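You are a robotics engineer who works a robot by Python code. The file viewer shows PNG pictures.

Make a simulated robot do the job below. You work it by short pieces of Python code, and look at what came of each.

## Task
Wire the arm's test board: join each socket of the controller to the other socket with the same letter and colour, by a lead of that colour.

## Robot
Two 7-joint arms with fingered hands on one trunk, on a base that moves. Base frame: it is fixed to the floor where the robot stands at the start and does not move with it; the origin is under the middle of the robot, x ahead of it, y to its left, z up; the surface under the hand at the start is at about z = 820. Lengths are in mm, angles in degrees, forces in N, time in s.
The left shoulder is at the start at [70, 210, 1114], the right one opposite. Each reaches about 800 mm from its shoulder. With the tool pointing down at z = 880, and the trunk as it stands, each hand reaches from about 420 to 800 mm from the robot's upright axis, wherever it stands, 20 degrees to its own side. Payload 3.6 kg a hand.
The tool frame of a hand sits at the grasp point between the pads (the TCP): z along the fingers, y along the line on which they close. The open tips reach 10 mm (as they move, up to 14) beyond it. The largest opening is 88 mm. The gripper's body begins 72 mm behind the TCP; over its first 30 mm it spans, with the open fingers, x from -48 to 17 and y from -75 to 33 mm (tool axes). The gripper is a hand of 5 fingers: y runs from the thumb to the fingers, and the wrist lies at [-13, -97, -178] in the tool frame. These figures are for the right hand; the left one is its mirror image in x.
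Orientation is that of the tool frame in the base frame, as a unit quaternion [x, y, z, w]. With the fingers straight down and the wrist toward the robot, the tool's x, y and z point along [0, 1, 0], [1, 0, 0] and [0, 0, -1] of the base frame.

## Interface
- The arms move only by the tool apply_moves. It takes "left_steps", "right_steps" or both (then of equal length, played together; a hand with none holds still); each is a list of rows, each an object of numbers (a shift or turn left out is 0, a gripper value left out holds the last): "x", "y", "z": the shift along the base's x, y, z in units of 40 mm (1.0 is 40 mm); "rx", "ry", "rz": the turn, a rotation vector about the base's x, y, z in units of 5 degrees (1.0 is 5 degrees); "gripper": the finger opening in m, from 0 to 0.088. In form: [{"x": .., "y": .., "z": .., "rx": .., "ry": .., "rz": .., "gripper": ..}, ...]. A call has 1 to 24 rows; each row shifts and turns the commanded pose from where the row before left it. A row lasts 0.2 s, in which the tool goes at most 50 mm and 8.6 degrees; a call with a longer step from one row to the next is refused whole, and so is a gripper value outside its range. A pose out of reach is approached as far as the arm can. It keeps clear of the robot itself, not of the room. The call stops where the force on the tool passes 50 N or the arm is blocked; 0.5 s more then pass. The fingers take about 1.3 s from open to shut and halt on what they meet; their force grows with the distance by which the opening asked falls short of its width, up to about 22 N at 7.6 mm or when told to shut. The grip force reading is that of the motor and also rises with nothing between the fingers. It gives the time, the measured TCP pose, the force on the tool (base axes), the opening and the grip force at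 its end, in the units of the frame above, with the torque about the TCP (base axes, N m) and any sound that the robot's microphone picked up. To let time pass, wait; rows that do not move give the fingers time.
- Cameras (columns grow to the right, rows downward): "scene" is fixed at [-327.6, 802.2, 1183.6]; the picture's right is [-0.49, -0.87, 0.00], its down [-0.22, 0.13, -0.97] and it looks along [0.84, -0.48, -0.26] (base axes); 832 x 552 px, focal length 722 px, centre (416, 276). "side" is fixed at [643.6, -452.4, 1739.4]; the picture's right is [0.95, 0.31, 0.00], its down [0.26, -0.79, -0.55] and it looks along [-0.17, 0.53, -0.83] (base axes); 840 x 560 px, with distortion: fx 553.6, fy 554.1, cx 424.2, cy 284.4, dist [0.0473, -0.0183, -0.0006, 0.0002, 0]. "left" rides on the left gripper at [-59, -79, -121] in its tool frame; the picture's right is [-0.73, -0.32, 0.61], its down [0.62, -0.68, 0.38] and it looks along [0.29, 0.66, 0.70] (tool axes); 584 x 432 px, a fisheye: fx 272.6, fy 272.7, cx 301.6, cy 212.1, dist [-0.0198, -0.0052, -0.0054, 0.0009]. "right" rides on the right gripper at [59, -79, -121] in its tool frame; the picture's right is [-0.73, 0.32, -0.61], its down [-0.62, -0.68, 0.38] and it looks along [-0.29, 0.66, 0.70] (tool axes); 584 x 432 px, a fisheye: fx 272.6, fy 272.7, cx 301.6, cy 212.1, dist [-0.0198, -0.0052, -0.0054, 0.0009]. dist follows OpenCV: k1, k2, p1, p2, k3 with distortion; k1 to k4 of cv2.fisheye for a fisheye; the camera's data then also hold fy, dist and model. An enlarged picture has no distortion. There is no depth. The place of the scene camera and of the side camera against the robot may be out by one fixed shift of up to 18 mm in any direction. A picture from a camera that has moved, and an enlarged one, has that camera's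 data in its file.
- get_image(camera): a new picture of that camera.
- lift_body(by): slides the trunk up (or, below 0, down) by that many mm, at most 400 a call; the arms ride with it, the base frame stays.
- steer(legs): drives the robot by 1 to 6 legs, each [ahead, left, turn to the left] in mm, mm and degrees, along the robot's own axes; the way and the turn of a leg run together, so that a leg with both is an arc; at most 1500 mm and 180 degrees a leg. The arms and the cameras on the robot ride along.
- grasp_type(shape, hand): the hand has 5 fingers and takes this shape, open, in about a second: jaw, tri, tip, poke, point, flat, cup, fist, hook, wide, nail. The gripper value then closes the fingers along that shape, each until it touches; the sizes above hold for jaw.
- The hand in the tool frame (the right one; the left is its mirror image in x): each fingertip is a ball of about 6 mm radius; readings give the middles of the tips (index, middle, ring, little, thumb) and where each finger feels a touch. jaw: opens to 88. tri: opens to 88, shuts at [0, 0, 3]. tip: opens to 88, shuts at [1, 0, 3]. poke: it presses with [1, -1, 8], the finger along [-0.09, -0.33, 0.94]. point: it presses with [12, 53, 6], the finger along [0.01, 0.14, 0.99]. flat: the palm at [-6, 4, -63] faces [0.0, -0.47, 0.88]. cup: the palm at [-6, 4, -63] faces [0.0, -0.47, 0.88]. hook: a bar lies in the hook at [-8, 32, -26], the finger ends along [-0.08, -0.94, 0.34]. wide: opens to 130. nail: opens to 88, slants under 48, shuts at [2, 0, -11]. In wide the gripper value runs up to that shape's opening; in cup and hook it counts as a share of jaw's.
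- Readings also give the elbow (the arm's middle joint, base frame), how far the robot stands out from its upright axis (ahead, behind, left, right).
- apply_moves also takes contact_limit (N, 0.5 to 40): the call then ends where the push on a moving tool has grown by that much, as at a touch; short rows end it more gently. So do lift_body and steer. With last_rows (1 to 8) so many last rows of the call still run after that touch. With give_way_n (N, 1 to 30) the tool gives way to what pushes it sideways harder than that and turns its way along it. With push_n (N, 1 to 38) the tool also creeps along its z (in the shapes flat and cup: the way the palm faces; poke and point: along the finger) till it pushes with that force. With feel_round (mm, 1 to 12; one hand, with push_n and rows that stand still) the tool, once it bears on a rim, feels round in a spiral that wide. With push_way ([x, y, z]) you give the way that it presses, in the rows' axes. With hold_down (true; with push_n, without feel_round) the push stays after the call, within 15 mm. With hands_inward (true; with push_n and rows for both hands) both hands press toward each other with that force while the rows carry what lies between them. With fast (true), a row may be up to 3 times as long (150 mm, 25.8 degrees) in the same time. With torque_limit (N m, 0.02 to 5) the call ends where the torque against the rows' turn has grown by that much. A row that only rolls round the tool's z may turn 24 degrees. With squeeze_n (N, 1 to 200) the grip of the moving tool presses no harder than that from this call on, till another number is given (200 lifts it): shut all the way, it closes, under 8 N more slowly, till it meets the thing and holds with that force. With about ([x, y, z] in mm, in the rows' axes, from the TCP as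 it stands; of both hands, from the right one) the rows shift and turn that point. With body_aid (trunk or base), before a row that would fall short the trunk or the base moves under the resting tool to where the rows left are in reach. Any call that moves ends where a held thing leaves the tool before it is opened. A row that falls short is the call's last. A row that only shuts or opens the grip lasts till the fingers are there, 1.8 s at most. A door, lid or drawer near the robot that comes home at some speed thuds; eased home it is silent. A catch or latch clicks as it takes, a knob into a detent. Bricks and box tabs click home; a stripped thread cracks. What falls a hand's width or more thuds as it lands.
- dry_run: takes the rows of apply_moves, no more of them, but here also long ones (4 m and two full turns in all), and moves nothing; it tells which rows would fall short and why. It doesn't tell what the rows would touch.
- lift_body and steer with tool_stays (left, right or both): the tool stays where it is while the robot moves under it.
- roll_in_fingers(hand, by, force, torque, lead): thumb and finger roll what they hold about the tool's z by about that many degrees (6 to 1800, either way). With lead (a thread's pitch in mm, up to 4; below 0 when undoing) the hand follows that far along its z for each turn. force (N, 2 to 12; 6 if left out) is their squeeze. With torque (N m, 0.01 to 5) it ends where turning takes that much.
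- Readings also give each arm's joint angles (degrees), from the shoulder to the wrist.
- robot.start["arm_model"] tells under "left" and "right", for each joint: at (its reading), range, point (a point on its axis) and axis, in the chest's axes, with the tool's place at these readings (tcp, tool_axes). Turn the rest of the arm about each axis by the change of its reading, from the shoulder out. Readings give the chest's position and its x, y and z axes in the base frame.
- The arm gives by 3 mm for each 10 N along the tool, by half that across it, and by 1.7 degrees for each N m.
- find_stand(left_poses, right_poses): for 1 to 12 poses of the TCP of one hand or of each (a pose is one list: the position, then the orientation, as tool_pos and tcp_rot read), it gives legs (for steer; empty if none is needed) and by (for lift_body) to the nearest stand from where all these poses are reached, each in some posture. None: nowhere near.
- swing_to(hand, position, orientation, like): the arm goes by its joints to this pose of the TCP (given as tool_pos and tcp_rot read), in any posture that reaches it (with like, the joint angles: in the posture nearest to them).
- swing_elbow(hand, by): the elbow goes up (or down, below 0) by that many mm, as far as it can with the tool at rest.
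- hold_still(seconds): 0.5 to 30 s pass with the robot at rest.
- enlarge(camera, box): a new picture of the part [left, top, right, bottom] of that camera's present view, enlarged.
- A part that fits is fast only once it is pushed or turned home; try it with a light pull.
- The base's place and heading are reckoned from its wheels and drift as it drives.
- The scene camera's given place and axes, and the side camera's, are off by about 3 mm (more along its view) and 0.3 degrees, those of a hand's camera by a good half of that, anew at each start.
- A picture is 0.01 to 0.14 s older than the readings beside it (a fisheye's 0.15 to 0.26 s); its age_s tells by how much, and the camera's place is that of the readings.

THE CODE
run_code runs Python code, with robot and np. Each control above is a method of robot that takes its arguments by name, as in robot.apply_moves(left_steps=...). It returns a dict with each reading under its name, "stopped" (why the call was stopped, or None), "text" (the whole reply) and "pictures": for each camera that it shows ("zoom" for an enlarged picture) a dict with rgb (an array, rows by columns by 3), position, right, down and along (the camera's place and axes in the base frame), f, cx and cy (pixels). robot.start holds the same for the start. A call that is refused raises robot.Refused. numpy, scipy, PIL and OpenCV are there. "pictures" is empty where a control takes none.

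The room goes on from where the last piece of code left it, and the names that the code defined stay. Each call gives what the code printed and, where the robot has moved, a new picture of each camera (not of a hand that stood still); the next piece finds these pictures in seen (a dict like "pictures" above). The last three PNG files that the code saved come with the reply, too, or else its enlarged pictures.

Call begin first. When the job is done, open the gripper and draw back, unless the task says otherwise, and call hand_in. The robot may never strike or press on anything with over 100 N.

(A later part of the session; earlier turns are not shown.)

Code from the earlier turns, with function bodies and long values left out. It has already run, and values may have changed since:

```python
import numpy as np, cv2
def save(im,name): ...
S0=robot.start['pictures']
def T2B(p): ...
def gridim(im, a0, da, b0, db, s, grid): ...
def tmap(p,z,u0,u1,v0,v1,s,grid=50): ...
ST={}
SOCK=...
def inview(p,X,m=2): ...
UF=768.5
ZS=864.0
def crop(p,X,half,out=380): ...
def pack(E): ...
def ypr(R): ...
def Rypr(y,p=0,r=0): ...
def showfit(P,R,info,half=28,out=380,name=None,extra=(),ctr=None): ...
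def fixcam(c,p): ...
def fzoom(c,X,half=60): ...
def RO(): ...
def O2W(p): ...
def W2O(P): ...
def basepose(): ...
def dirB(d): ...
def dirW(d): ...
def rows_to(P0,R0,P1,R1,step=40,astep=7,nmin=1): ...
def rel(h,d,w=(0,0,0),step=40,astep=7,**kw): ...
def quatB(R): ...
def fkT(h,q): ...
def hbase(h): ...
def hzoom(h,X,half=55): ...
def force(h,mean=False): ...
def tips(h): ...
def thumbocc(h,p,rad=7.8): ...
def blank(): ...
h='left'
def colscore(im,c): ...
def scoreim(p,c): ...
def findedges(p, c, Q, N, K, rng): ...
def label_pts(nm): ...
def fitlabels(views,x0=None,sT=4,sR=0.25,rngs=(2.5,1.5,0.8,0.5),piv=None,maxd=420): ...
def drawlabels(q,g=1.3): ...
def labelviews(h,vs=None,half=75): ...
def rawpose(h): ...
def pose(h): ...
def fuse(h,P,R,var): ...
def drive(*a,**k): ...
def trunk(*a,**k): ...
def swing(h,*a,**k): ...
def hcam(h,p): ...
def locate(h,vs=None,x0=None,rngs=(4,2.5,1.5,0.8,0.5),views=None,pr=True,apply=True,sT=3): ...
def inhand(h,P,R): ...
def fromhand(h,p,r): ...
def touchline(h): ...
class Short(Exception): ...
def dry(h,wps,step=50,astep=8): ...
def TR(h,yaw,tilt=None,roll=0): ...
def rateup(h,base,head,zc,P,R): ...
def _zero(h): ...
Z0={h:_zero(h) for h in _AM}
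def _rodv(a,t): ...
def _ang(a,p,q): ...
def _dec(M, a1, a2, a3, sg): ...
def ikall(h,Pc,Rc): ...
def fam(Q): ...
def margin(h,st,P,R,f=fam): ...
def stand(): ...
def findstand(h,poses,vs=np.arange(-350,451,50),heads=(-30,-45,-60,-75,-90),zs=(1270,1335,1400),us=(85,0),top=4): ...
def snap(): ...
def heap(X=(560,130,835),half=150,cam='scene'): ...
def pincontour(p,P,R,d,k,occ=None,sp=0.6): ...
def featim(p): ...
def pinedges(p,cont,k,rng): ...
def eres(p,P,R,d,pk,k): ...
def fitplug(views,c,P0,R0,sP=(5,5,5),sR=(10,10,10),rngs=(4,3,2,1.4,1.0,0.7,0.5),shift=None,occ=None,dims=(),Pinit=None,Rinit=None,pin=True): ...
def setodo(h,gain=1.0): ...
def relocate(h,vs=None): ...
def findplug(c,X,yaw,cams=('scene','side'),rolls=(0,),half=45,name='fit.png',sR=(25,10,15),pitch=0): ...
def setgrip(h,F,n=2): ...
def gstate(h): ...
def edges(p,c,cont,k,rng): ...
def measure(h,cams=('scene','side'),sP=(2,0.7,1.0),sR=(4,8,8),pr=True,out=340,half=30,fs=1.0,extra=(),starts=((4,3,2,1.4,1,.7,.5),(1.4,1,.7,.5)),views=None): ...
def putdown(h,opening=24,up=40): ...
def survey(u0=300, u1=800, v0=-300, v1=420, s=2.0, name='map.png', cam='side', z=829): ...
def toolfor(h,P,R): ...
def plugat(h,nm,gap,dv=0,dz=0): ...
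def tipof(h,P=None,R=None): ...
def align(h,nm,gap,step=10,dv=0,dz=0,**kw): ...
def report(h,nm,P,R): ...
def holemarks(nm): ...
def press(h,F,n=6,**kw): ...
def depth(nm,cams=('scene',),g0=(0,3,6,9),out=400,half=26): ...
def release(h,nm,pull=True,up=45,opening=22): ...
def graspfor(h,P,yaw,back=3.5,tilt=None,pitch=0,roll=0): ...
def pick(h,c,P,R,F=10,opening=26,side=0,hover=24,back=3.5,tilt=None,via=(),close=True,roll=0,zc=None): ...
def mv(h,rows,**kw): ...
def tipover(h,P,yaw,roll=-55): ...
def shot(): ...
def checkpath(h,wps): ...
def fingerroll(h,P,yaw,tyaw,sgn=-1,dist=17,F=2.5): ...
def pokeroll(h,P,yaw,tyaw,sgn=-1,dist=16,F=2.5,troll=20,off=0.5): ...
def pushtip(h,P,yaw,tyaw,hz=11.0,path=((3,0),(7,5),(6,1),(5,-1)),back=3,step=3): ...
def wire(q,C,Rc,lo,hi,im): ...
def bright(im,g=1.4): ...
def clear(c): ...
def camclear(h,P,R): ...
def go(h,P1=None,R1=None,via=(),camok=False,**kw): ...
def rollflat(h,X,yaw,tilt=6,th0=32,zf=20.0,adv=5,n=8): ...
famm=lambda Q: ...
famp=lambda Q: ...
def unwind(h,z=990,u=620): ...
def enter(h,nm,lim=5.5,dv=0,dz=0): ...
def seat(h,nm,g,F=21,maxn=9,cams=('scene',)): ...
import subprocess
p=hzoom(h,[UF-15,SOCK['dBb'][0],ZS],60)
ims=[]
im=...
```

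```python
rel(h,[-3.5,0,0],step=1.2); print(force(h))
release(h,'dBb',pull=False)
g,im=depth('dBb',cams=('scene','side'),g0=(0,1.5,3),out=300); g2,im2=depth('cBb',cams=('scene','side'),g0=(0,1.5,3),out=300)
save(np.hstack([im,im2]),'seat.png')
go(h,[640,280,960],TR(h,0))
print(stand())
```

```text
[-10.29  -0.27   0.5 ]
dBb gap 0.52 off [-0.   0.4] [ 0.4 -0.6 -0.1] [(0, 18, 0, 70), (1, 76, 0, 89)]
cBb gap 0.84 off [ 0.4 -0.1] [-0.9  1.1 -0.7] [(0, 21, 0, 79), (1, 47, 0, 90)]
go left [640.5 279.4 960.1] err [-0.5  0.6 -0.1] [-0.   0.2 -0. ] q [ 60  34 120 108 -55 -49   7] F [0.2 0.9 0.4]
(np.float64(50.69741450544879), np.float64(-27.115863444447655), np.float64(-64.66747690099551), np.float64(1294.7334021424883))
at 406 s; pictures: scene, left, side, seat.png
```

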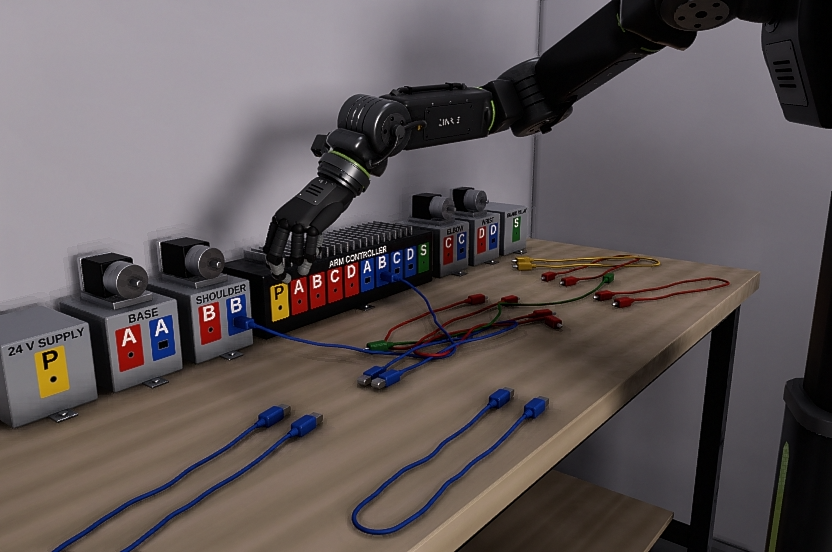

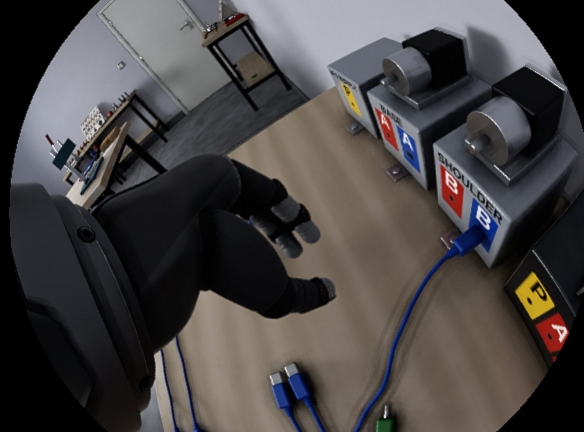

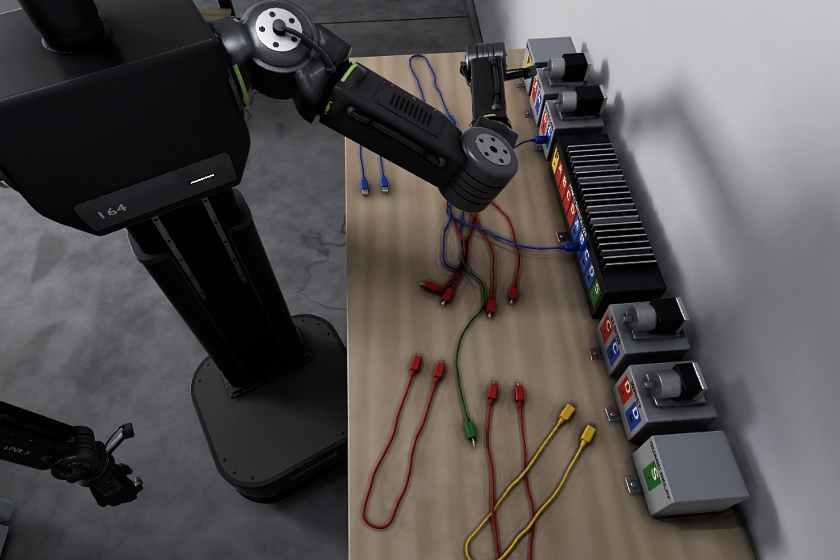

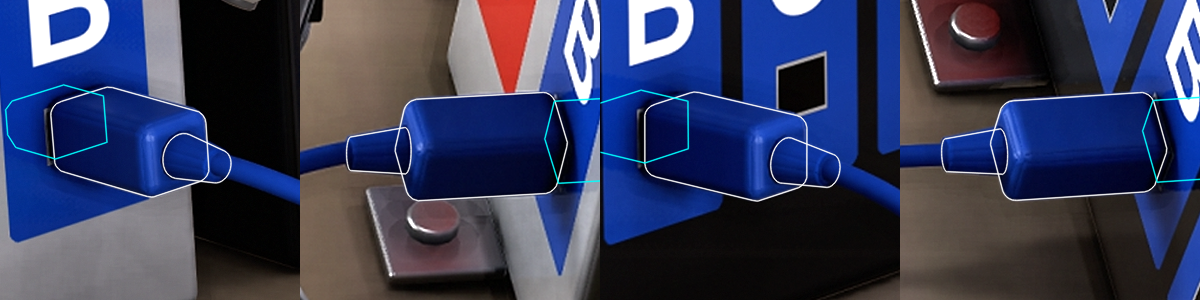

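```python
go(h,[520,440,960],TR(h,20))
im=survey(350,800,-250,350,s=2.4)
```

```text
go left [517.7 439.9 959.3] err [2.3 0.1 0.7] [0.1 0.  0. ] q [ 40  59 145  98 -57 -47   6] F [-0.1 -0.4  0.5]
at 408 s; pictures: scene, left, side, map.png
```

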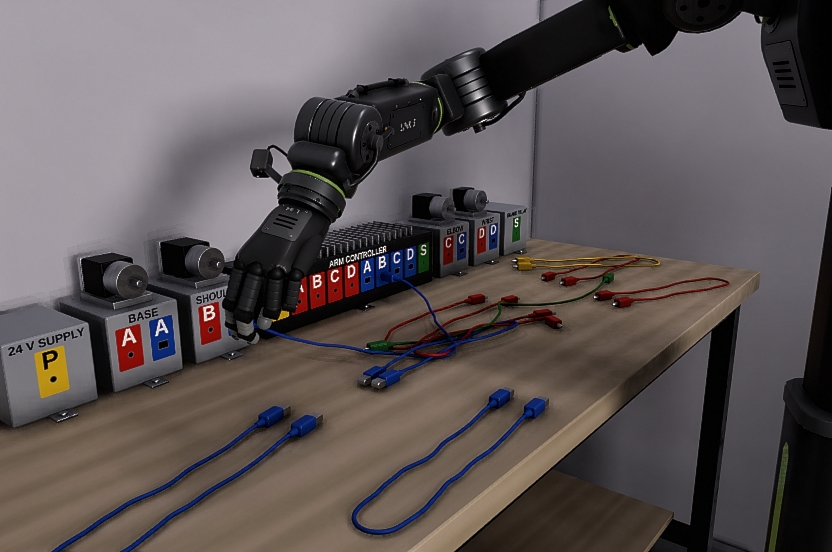

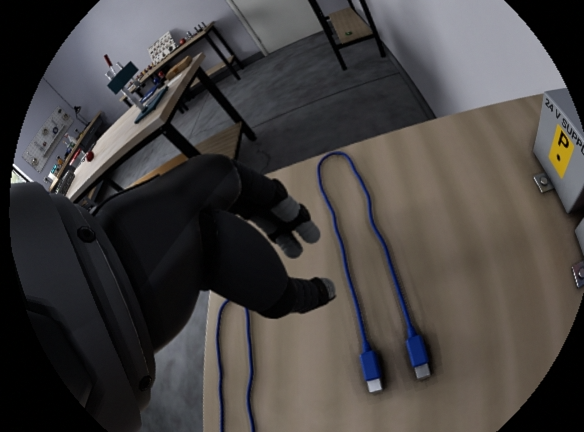

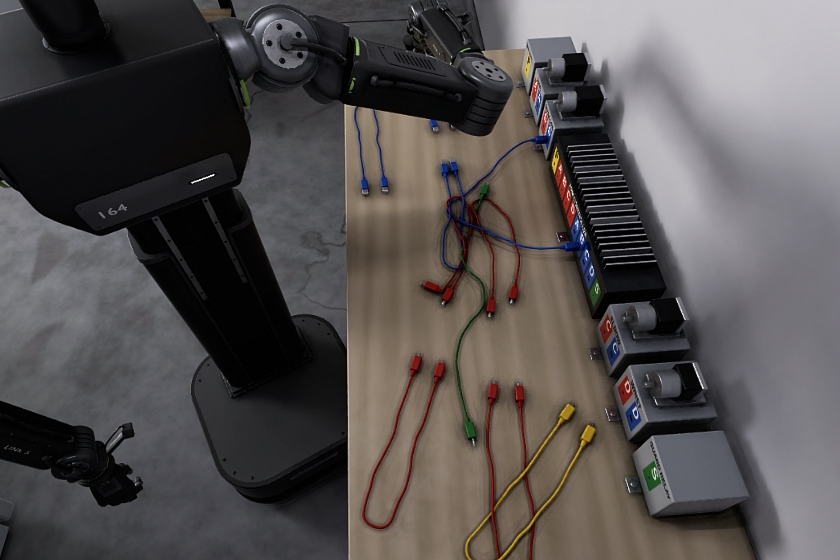

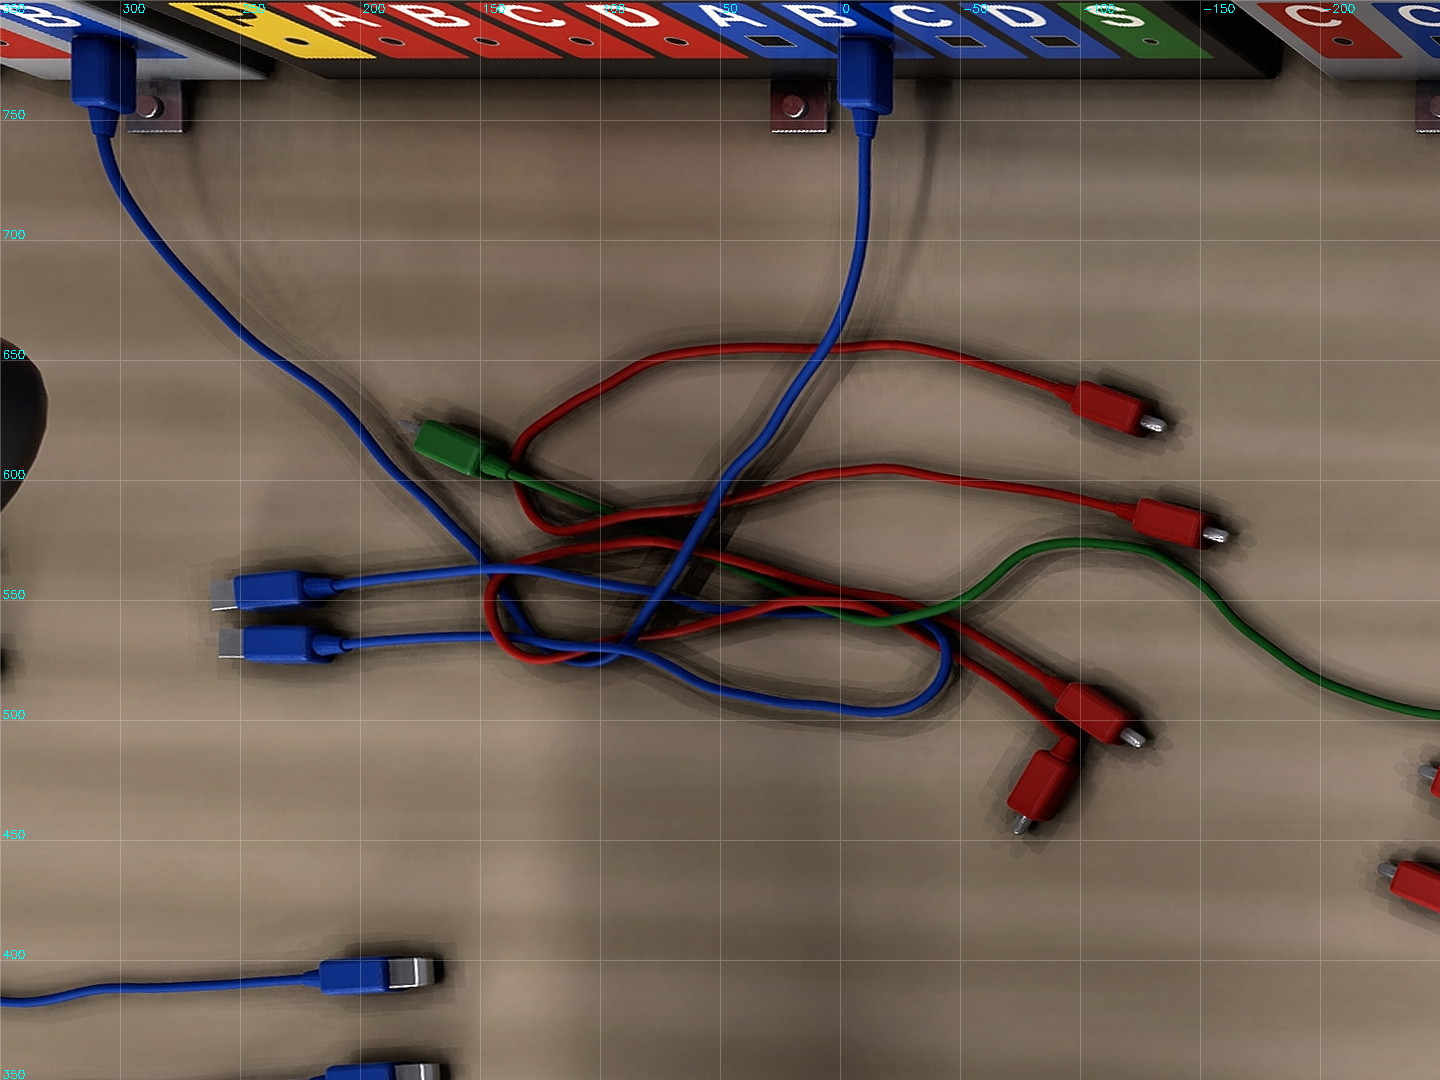

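```python
def closemap(u0,u1,v0,v1,s=5,cam='side',z=829,name='map.png',g=1.5,tile=130):
    out=None; us=np.arange(u0+tile/2,u1+tile/2-1,tile); vs=np.arange(v0+tile/2,v1+tile/2-1,tile); best=None
    U,Vv=np.meshgrid(u1-(np.arange(int((u1-u0)*s))+.5)/s,v1-(np.arange(int((v1-v0)*s))+.5)/s,indexing='ij')
    for u in us:
        for v in vs:
            X=np.array([u,v,z]); b=fixcam(cam,S0[cam]); d=np.linalg.norm(T2B(X)-b['position'])
            p=fzoom(cam,X,max(70,tile*0.9*b['f']/d)); im=tmap(p,z,u0,u1,v0,v1,s,0); ok=inview(p,np.dstack([U,Vv,U*0+z]),2); w=np.where(ok,np.hypot(U-u,Vv-v),1e9)
            if out is None: out=im; best=w
            else: m=w<best; out[m]=im[m]; best=np.minimum(best,w)
    out=gridim(bright(out,g),v1,-1,u1,-1,s,50); save(out,name); return out
closemap(490,640,-80,280,s=4.4)
p=fzoom('scene',[550,80,830],110); save(bright(p['rgb'],1.6),'b.png')
```

```text
at 408 s; pictures: map.png, b.png
```

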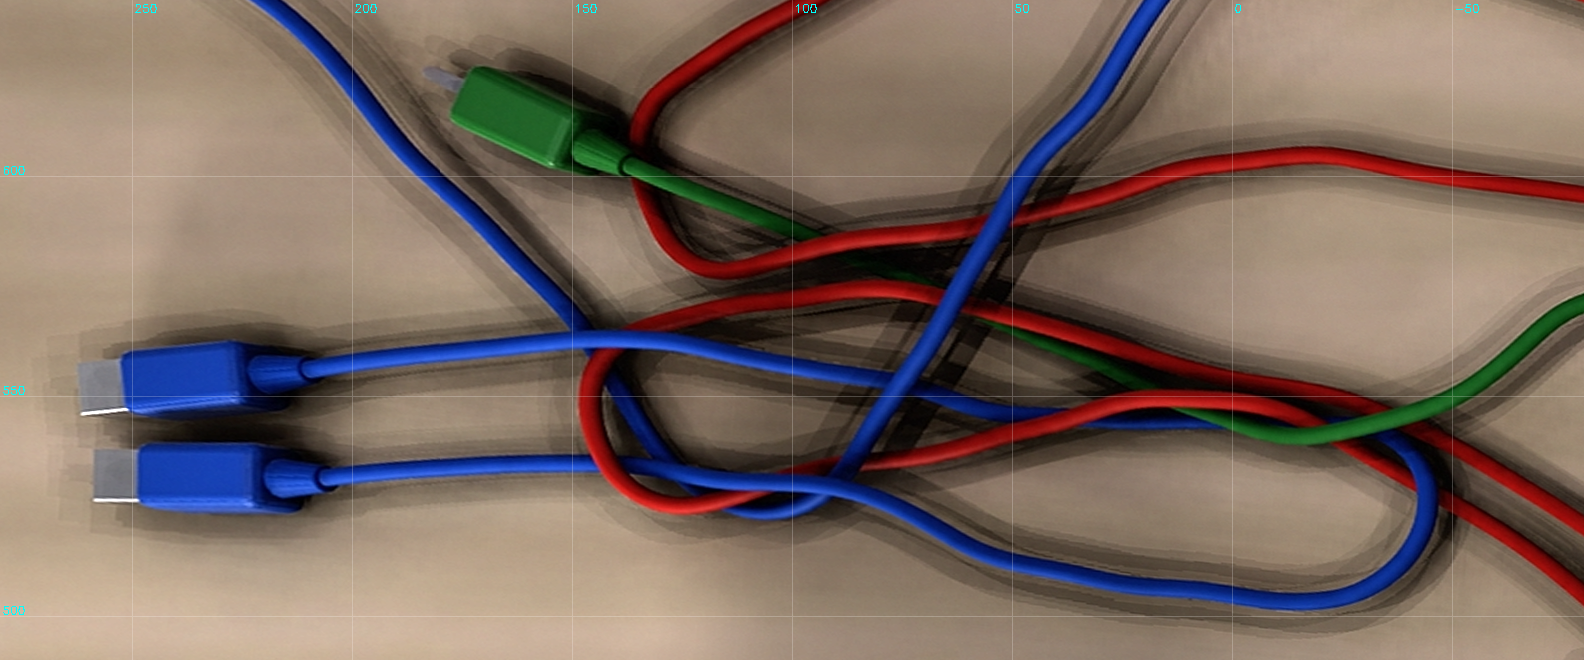

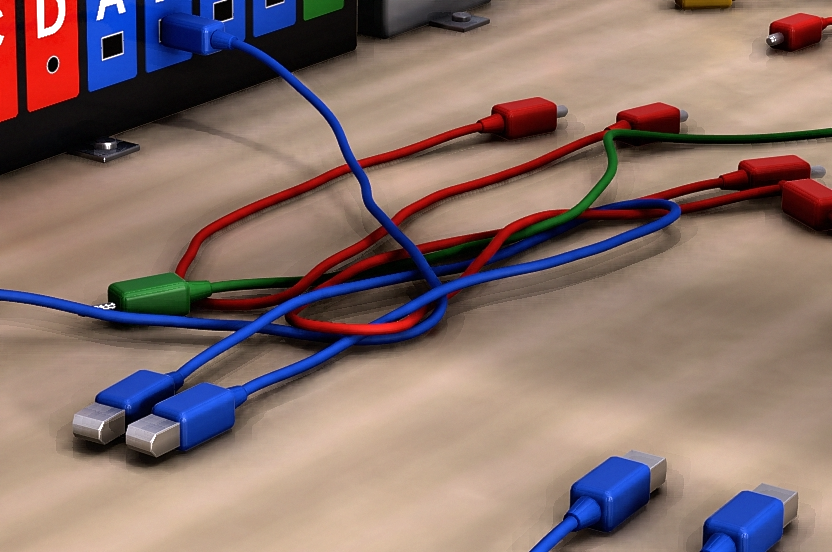

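```python
im=survey(300,800,-620,-100,s=2.0)
P,R,inf=findplug('g',[511,-373],-85,rolls=(0,90)); print(P,ypr(R),inf['n'])
print(Z0['left'][0][1], ST['chest position'])
us=(85,20,-55); vs=np.arange(-350,101,50)
print(findstand(h,[graspfor(h,P,ypr(R)[0])],vs=vs,us=us,heads=(-30,-45,-60,-75,-90,-105)))
for tl in (12,45,70,90):
  for yaw in (-90,-60,-30,0):
    print(tl,yaw,[round(margin(h,(-55,-200,-60,1400),[560,0,z],TR(h,yaw,tl))[0]) for z in (1000,1150,1300,1450)])
```

```text
plug [ 511.1 -374.7  829.2] [-82.2   0.4  -0.8] [(0, 85, 0, 97), (1, 132, 39, 156)] [ 0.1 -0.   0.1 -0. ]
[ 511.07 -374.73  829.19] [-82.22   0.42  -0.77] [(0, 85, 0, 97), (1, 132, 39, 156)]
[ 67.3 209.9   0.4] [63.5, -7.5, 1289.8]
[(33.3, -55, 100, -105, 1270), (32.3, -55, 100, -105, 1335), (31.9, -55, 50, -105, 1335), (31.6, -55, 50, -105, 1270)]
12 -90 [32, 23, 20, 11]
12 -60 [25, 21, 20, 21]
12 -30 [30, 20, 19, 28]
12 0 [32, 27, 27, 28]
45 -90 [-15, 4, 1, -6]
45 -60 [3, 9, 11, 1]
45 -30 [23, 13, 7, 17]
45 0 [23, 13, 6, 17]
70 -90 [-30, -19, -26, -48]
70 -60 [-1, -9, -4, -40]
70 -30 [21, 18, 3, 7]
70 0 [17, 15, -50, 3]
90 -90 [-50, -38, -36, -38]
90 -60 [-8, -7, -13, -22]
90 -30 [21, 19, 8, 2]
90 0 [18, 18, 3, -50]
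at 408 s; pictures: map.png, fit.png
```

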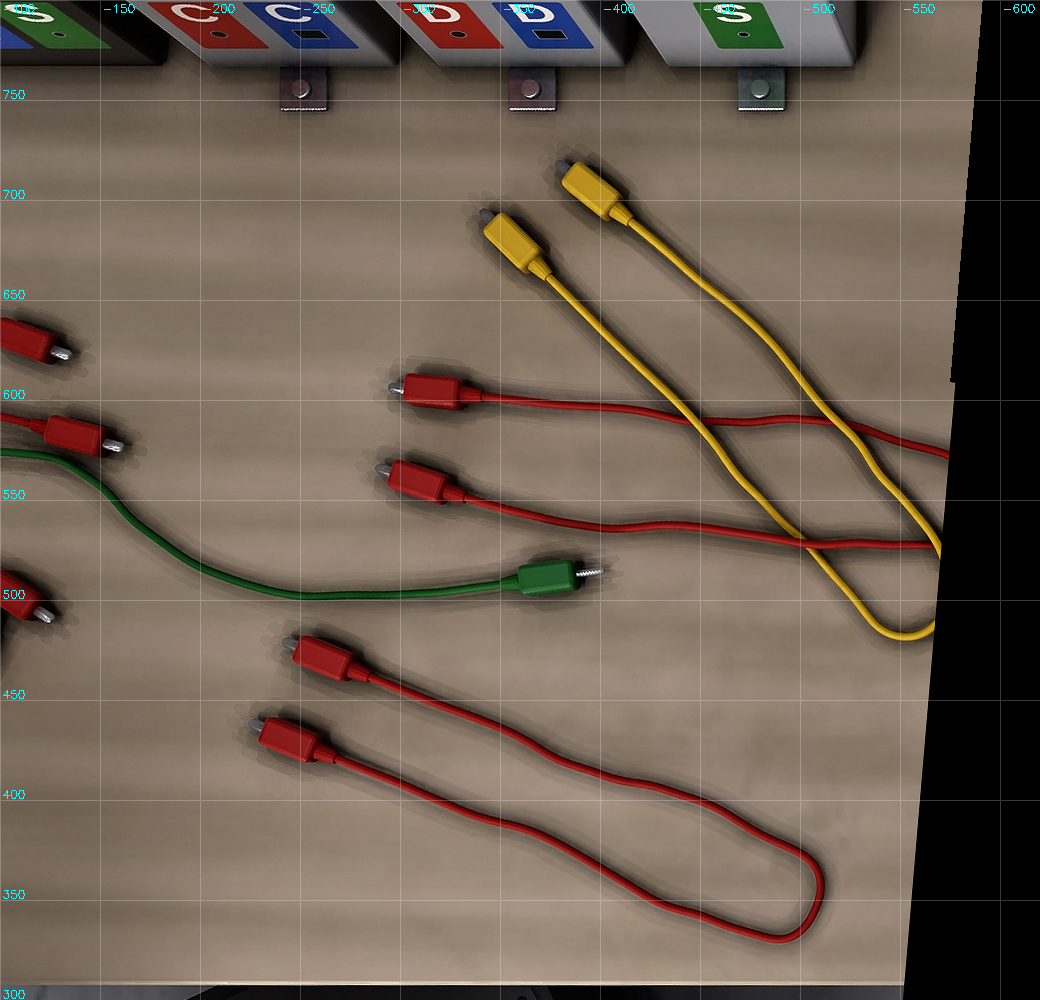

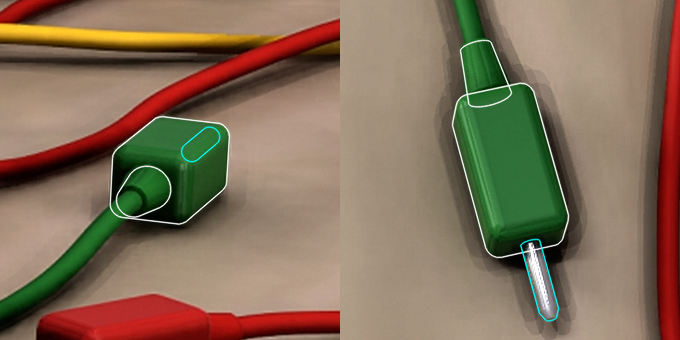

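```python
PG,RG_=P.copy(),R.copy()
poses=[graspfor(h,PG,-82),([520,-300,1000],TR(h,-75)),([540,-150,1200],TR(h,-60)),([560,-20,1350],TR(h,-45)),([560,0,1460],TR(h,-45))]
print(findstand(h,poses,vs=np.arange(-300,101,50),us=(20,-55,-95),heads=(-45,-60,-75,-90,-105),zs=(1335,1400),top=8))
print(stand())
for st in [(-55,-27,-85,1390),(-55,-27,-65,1390),(-55,-100,-85,1390)]:
    print(st,[(round(margin(h,st,*p)[0]),) for p in poses],margin(h,st,*poses[0])[1].round(0),margin(h,st,*poses[-1])[1].round(0))
blank()
```

```text
[(21.0, -55, 100, -90, 1335), (16.9, -95, -50, -75, 1400), (15.8, -95, 100, -90, 1335), (15.8, -95, -250, -60, 1400), (15.5, -95, 0, -75, 1335), (15.1, -55, 50, -90, 1400), (15.1, -95, -100, -75, 1400), (14.9, -95, 50, -75, 1335)]
(np.float64(50.69741450544879), np.float64(-27.115863444447655), np.float64(-64.66747690099551), np.float64(1294.2334021424883))
(-55, -27, -85, 1390) [(21,), (19,), (9,), (18,), (10,)] [ 55.  -2. 123.  69. -35. -13. -15.] [ 160.    1.   72.  112.   19.   36. -160.]
(-55, -27, -65, 1390) [(12,), (5,), (14,), (15,), (13,)] [ 62. -11. 131.  50.  -5.   7. -63.] [ 127.  -10.   71.  112. -121.  -59.   -0.]
(-55, -100, -85, 1390) [(20,), (22,), (7,), (4,), (-6,)] [ 52.  -3. 125.  80. -10. -24. -39.] [ 176.    2.   71.  108.   -0.   33. -154.]
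at 408 s; pictures: blank.png
```

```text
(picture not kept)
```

```python
trunk(1385); drive(-55,-27,-82)
print(pose(h)[0])
go(h,[640,-150,930],TR(h,-10),via=[([600,0,1020],TR(h,-10))])
relocate(h); print(stand()); blank()
```

```text
trunk None 1385.9
drive None [-51.  -25.6 -82.8]
[ 535.02  276.03 1054.13]
go left [ 639.7 -150.7  930.7] err [ 0.3  0.7 -0.7] [-0.1  0.  -0.1] q [  57   17  115   70 -103  -47   90] F [ 1.5 -0.4  0.6]
locate [-3.05  0.96  0.02  0.04  0.07  0.22] {'n': 190, 'tot': 321, 'med': 0.063, 'labs': ['cAb', 'cBb', 'cCb', 'cDb', 'cS', 'dCb', 'dCr'], 'sd': array([0.11, 0.17, 0.2 , 0.06, 0.08, 0.04])}
(np.float64(-54.20446692871937), np.float64(-25.77263204245432), np.float64(-82.6556694277399), np.float64(1391.3810438487405))
at 416 s; pictures: scene, right, left, side, blank.png
```

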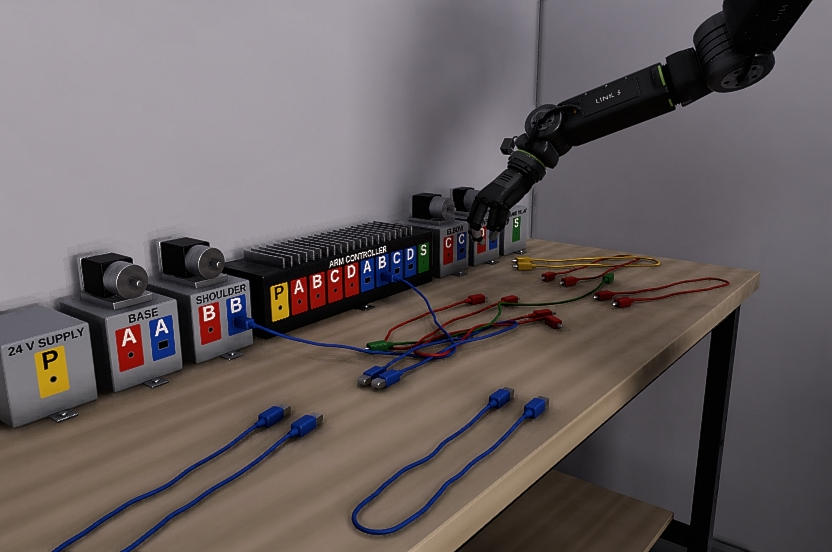

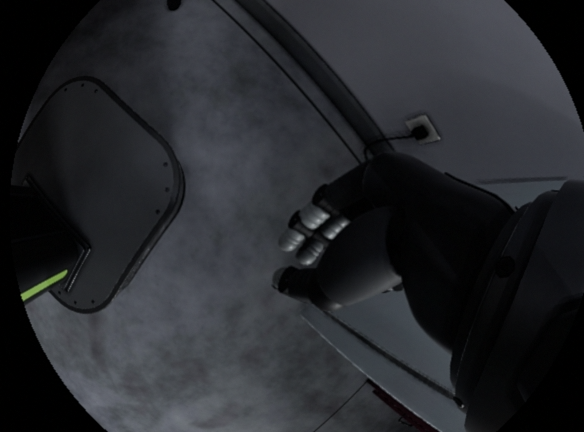

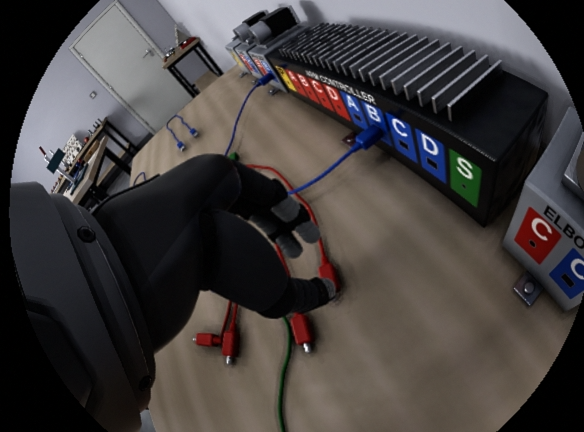

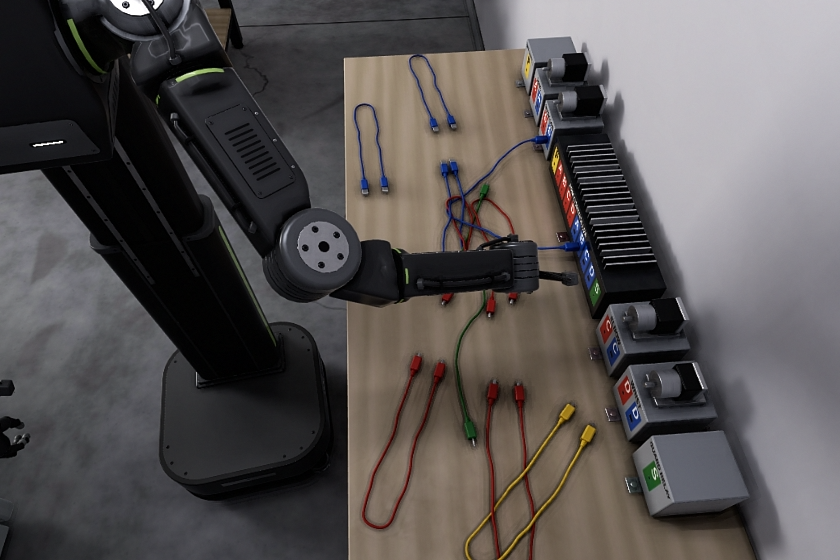

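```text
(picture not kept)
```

```python
pick(h,'g',PG,RG_,F=10,opening=24,via=[([540,-340,910],TR(h,-70))])
rel(h,[0,5,30],step=8); gstate(h)
for wp in ([520,-300,1000],-75),([540,-150,1200],-60),([560,-20,1350],-45):
    pass
print(dry(h,[([520,-300,1000],TR(h,-75)),([540,-150,1200],TR(h,-60)),([560,-20,1350],TR(h,-45)),([560,0,1460],TR(h,-45))]))
```

```text
hover fit [ 0.  -0.2  0. ] [-82.7   0.5  -1.8] [(0, 84, 38, 116)]
STOPPED: stopped in row 6 (left hand): touch
touch z 837.2 []
low fit [-0.8 -0.6  0.6] [(0, 90, 35, 134)]
t 424.4 w 9.3 F 9.9 [[-8.6, 11.4, 3.0], [7.2, 11.4, 3.4], [0.0, -12.6, 2.8]] ['[[-7.3, 7.8, 2.6], [7.2, 6.6, 3.0], -, -, [0.4, -8.1, 3.0]]']
t 425.6 w 9.3 F 9.8 [[-8.6, 11.4, 3.0], [7.7, 11.6, 3.2], [0.0, -11.1, 3.3]] ['[[-7.9, 7.9, 3.0], [7.0, 6.9, 4.0], -, -, [-0.4, -7.8, 2.5]]']
every row is in reach [17 rows]
at 426 s; pictures: scene, left, side, fit.png
```

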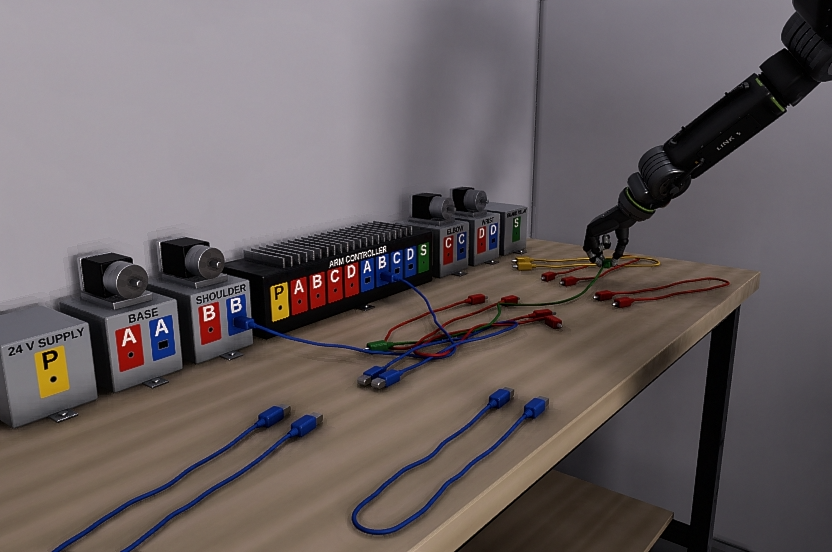

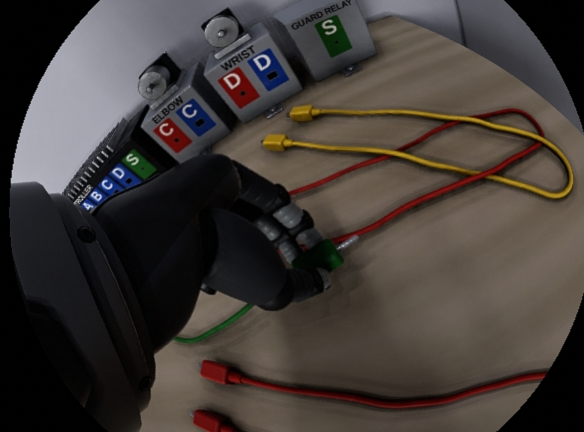

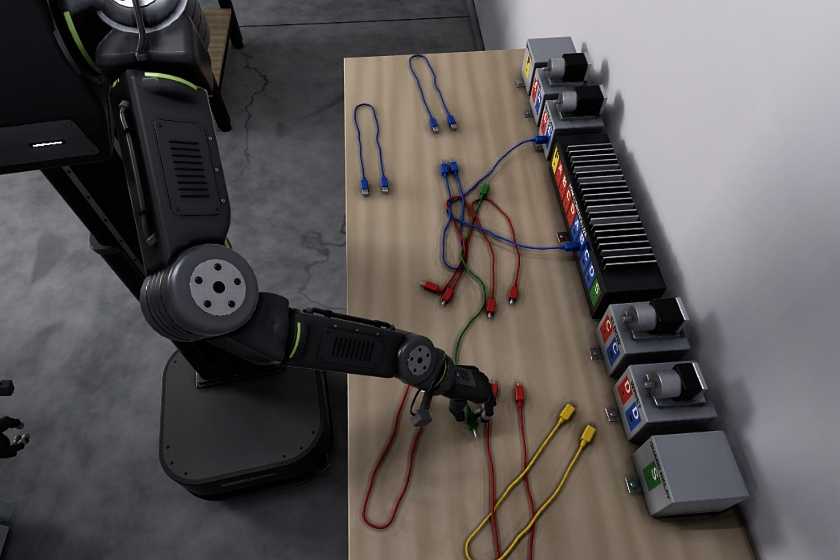

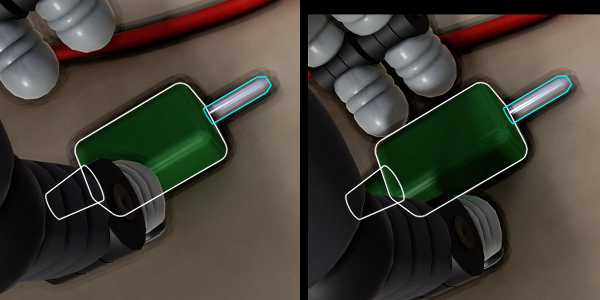

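```python
go(h,[540,-70,1190],TR(h,-75),via=[([515,-340,980],TR(h,-82)),([522,-270,1075],TR(h,-82)),([530,-170,1150],TR(h,-80))],step=22)
def heapview(X=(560,40,860),half=130,name='b.png',g=1.5):
    a=bright(fzoom('scene',X,half)['rgb'],g); save(a,name); return a
heapview();
```

```text
go left [ 540.2  -69.9 1190.4] err [-0.2 -0.1 -0.4] [ 0.1 -0.2 -0. ] q [114  25  97 137 -49 -62 -79] F [ 0.2 -0.2 -0.9]
at 431 s; pictures: scene, left, side, b.png
```

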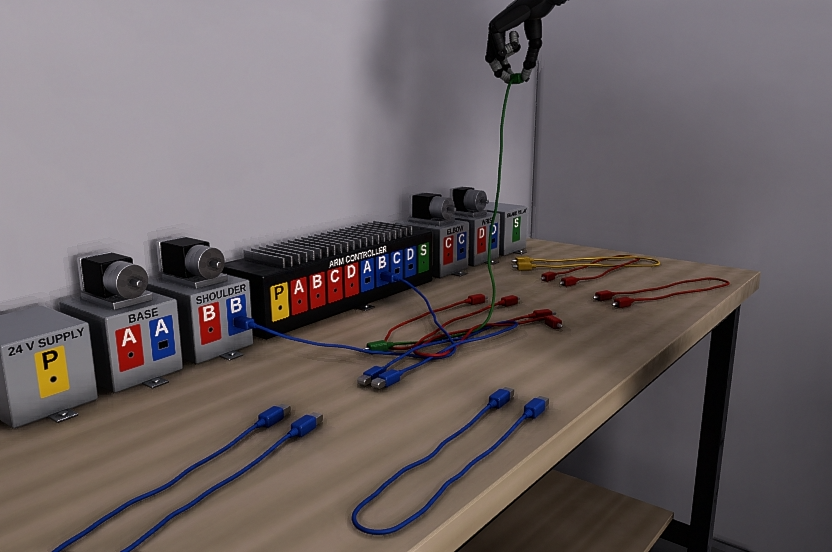

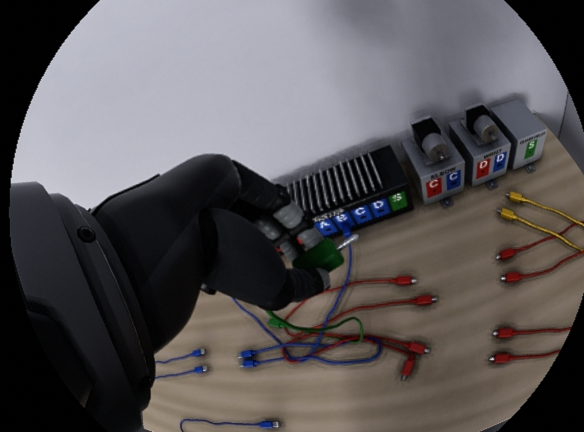

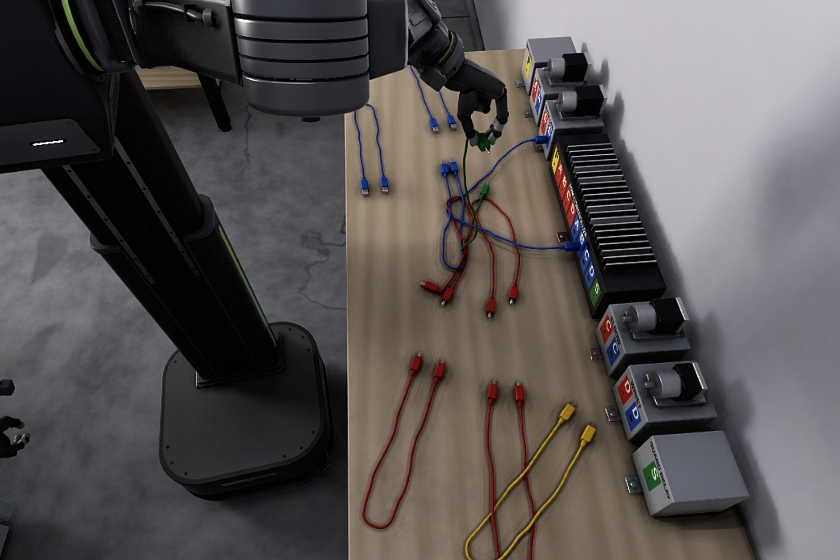

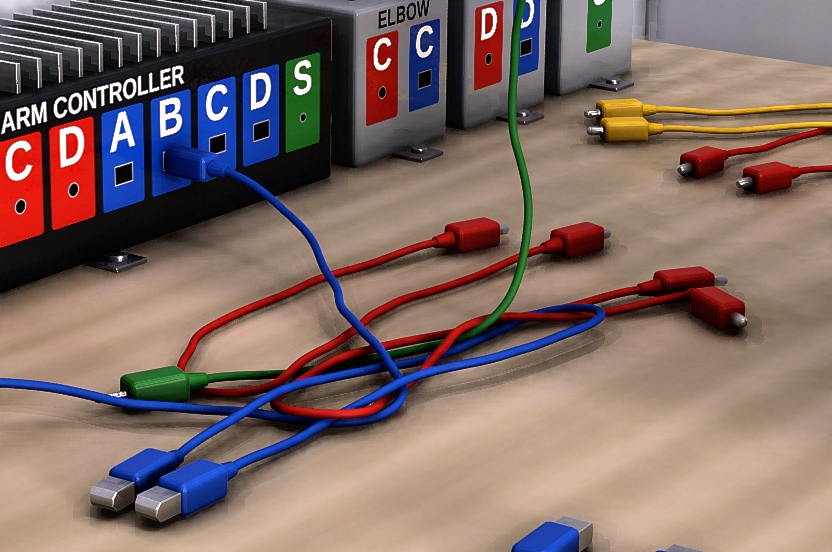

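```python
go(h,[548,-40,1285],TR(h,-65),step=10,contact_limit=3)
heapview();
```

```text
go left [ 548.9  -40.  1285.7] err [-0.9 -0.  -0.7] [-0.   0.1 -0.1] q [121  19  77 134 -72 -58 -60] F [-0.   0.7 -0.1]
at 436 s; pictures: scene, left, side, b.png
```

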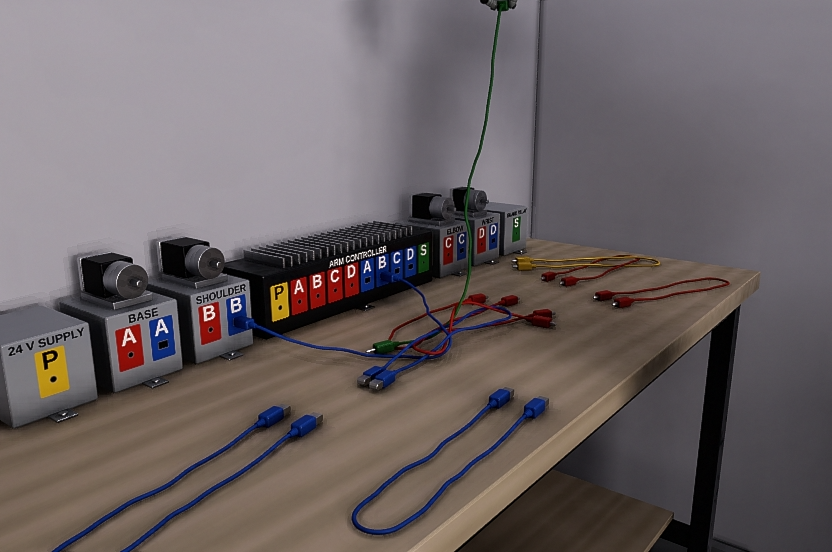

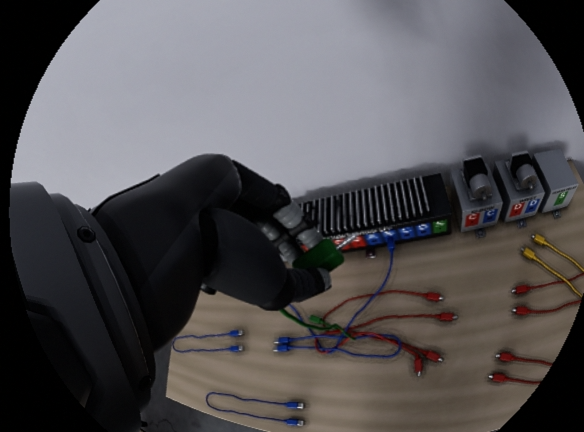

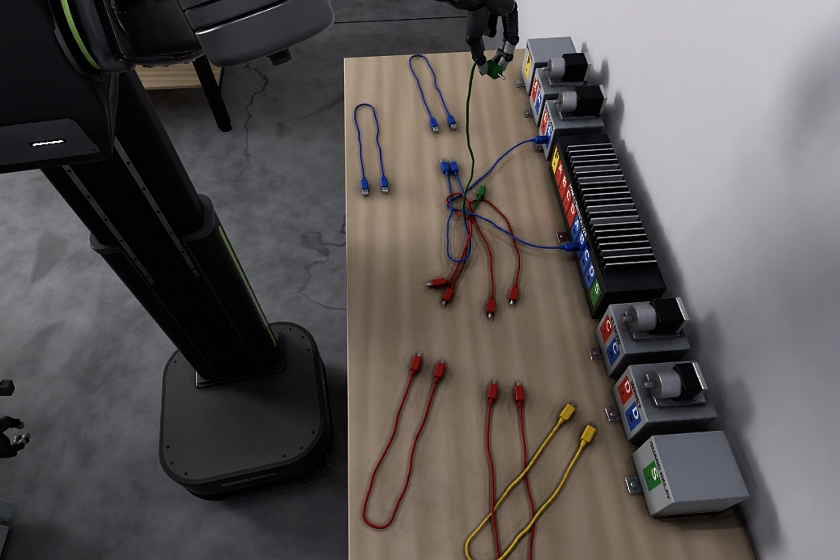

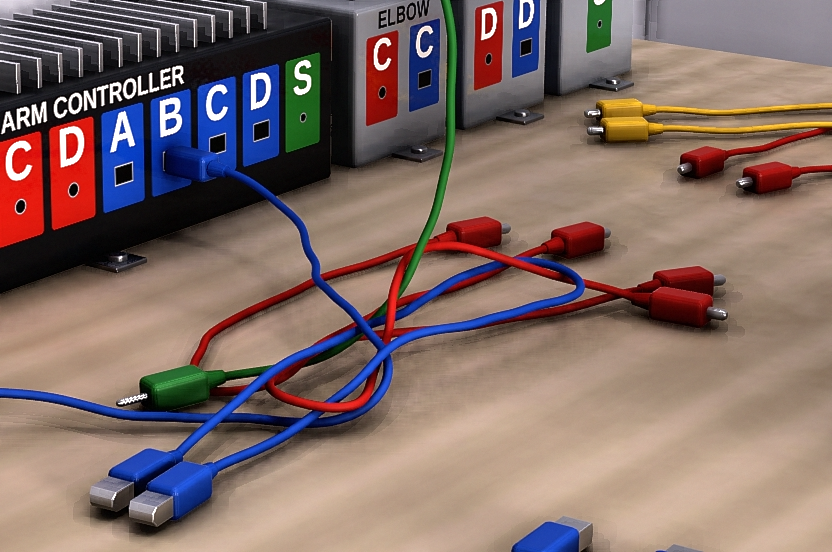

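```python
go(h,[552,-40,1335],TR(h,-60),step=10,contact_limit=3)
def heapview(X=(560,40,860),half=120,name='b.png',g=1.5):
    a=bright(crop(fzoom('scene',X,half*1.45),X,half,560)['rgb'],g); b=bright(crop(fzoom('side',X,half*0.85),X,half,560)['rgb'],g); save(np.hstack([a,b]),name)
heapview((560,50,870));
```

```text
go left [ 552.3  -39.7 1335.1] err [-0.3 -0.3 -0.1] [-0.1 -0.  -0. ] q [121  15  70 131 -85 -58 -46] F [-0.2 -0.4 -0.2]
at 439 s; pictures: scene, left, side, b.png
```

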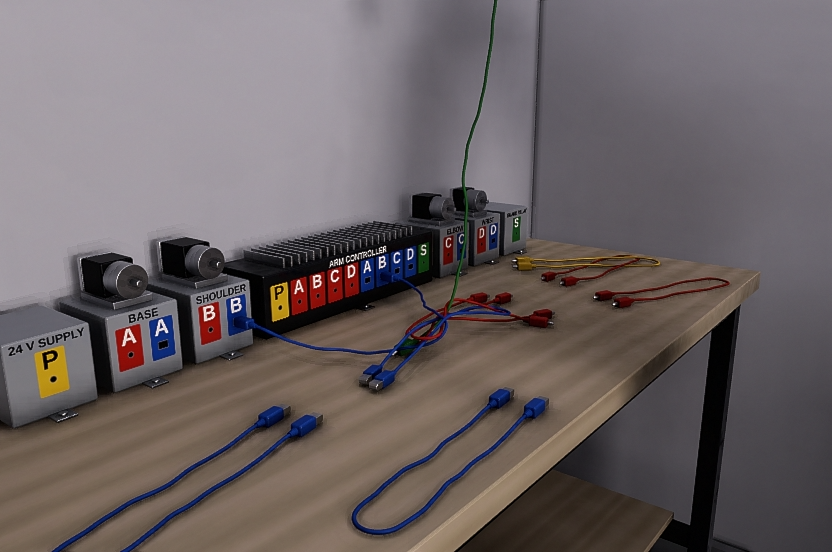

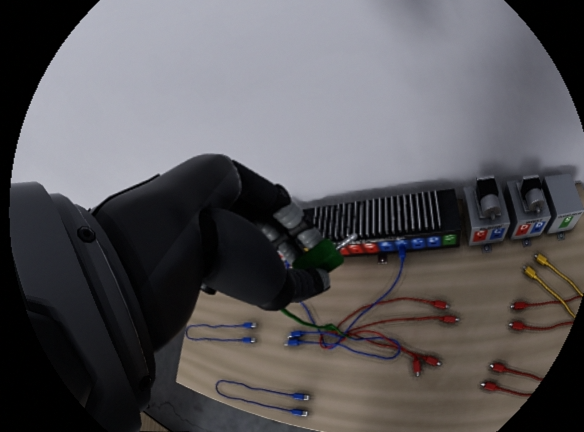

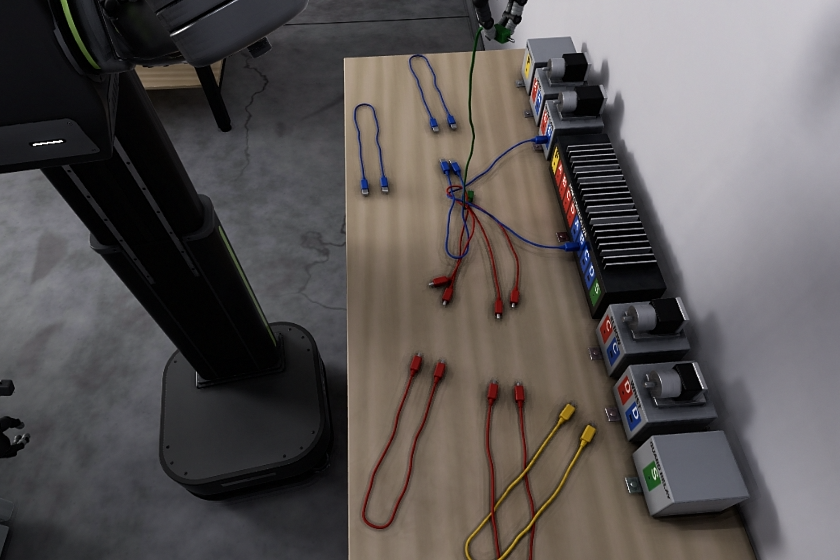

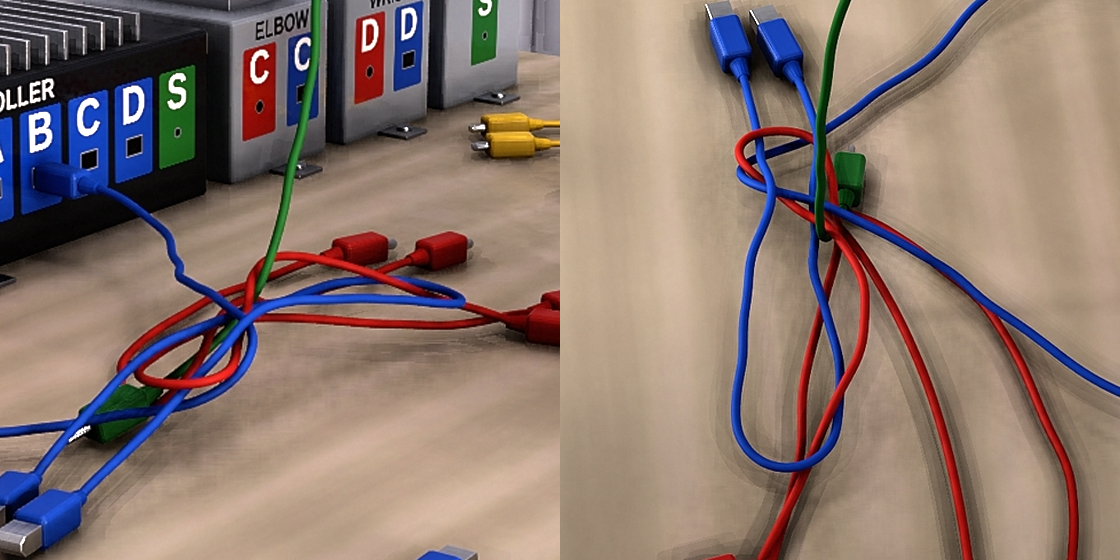

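```python
go(h,[552,-110,1375],TR(h,-60),step=10,contact_limit=3)
heapview((560,40,880));
```

```text
go left [ 551.9 -110.  1374.6] err [0.1 0.  0.4] [ 0.   0.1 -0. ] q [116   4  68 127 -96 -60 -26] F [-0.4  0.8  0. ]
at 442 s; pictures: scene, left, side, b.png
```

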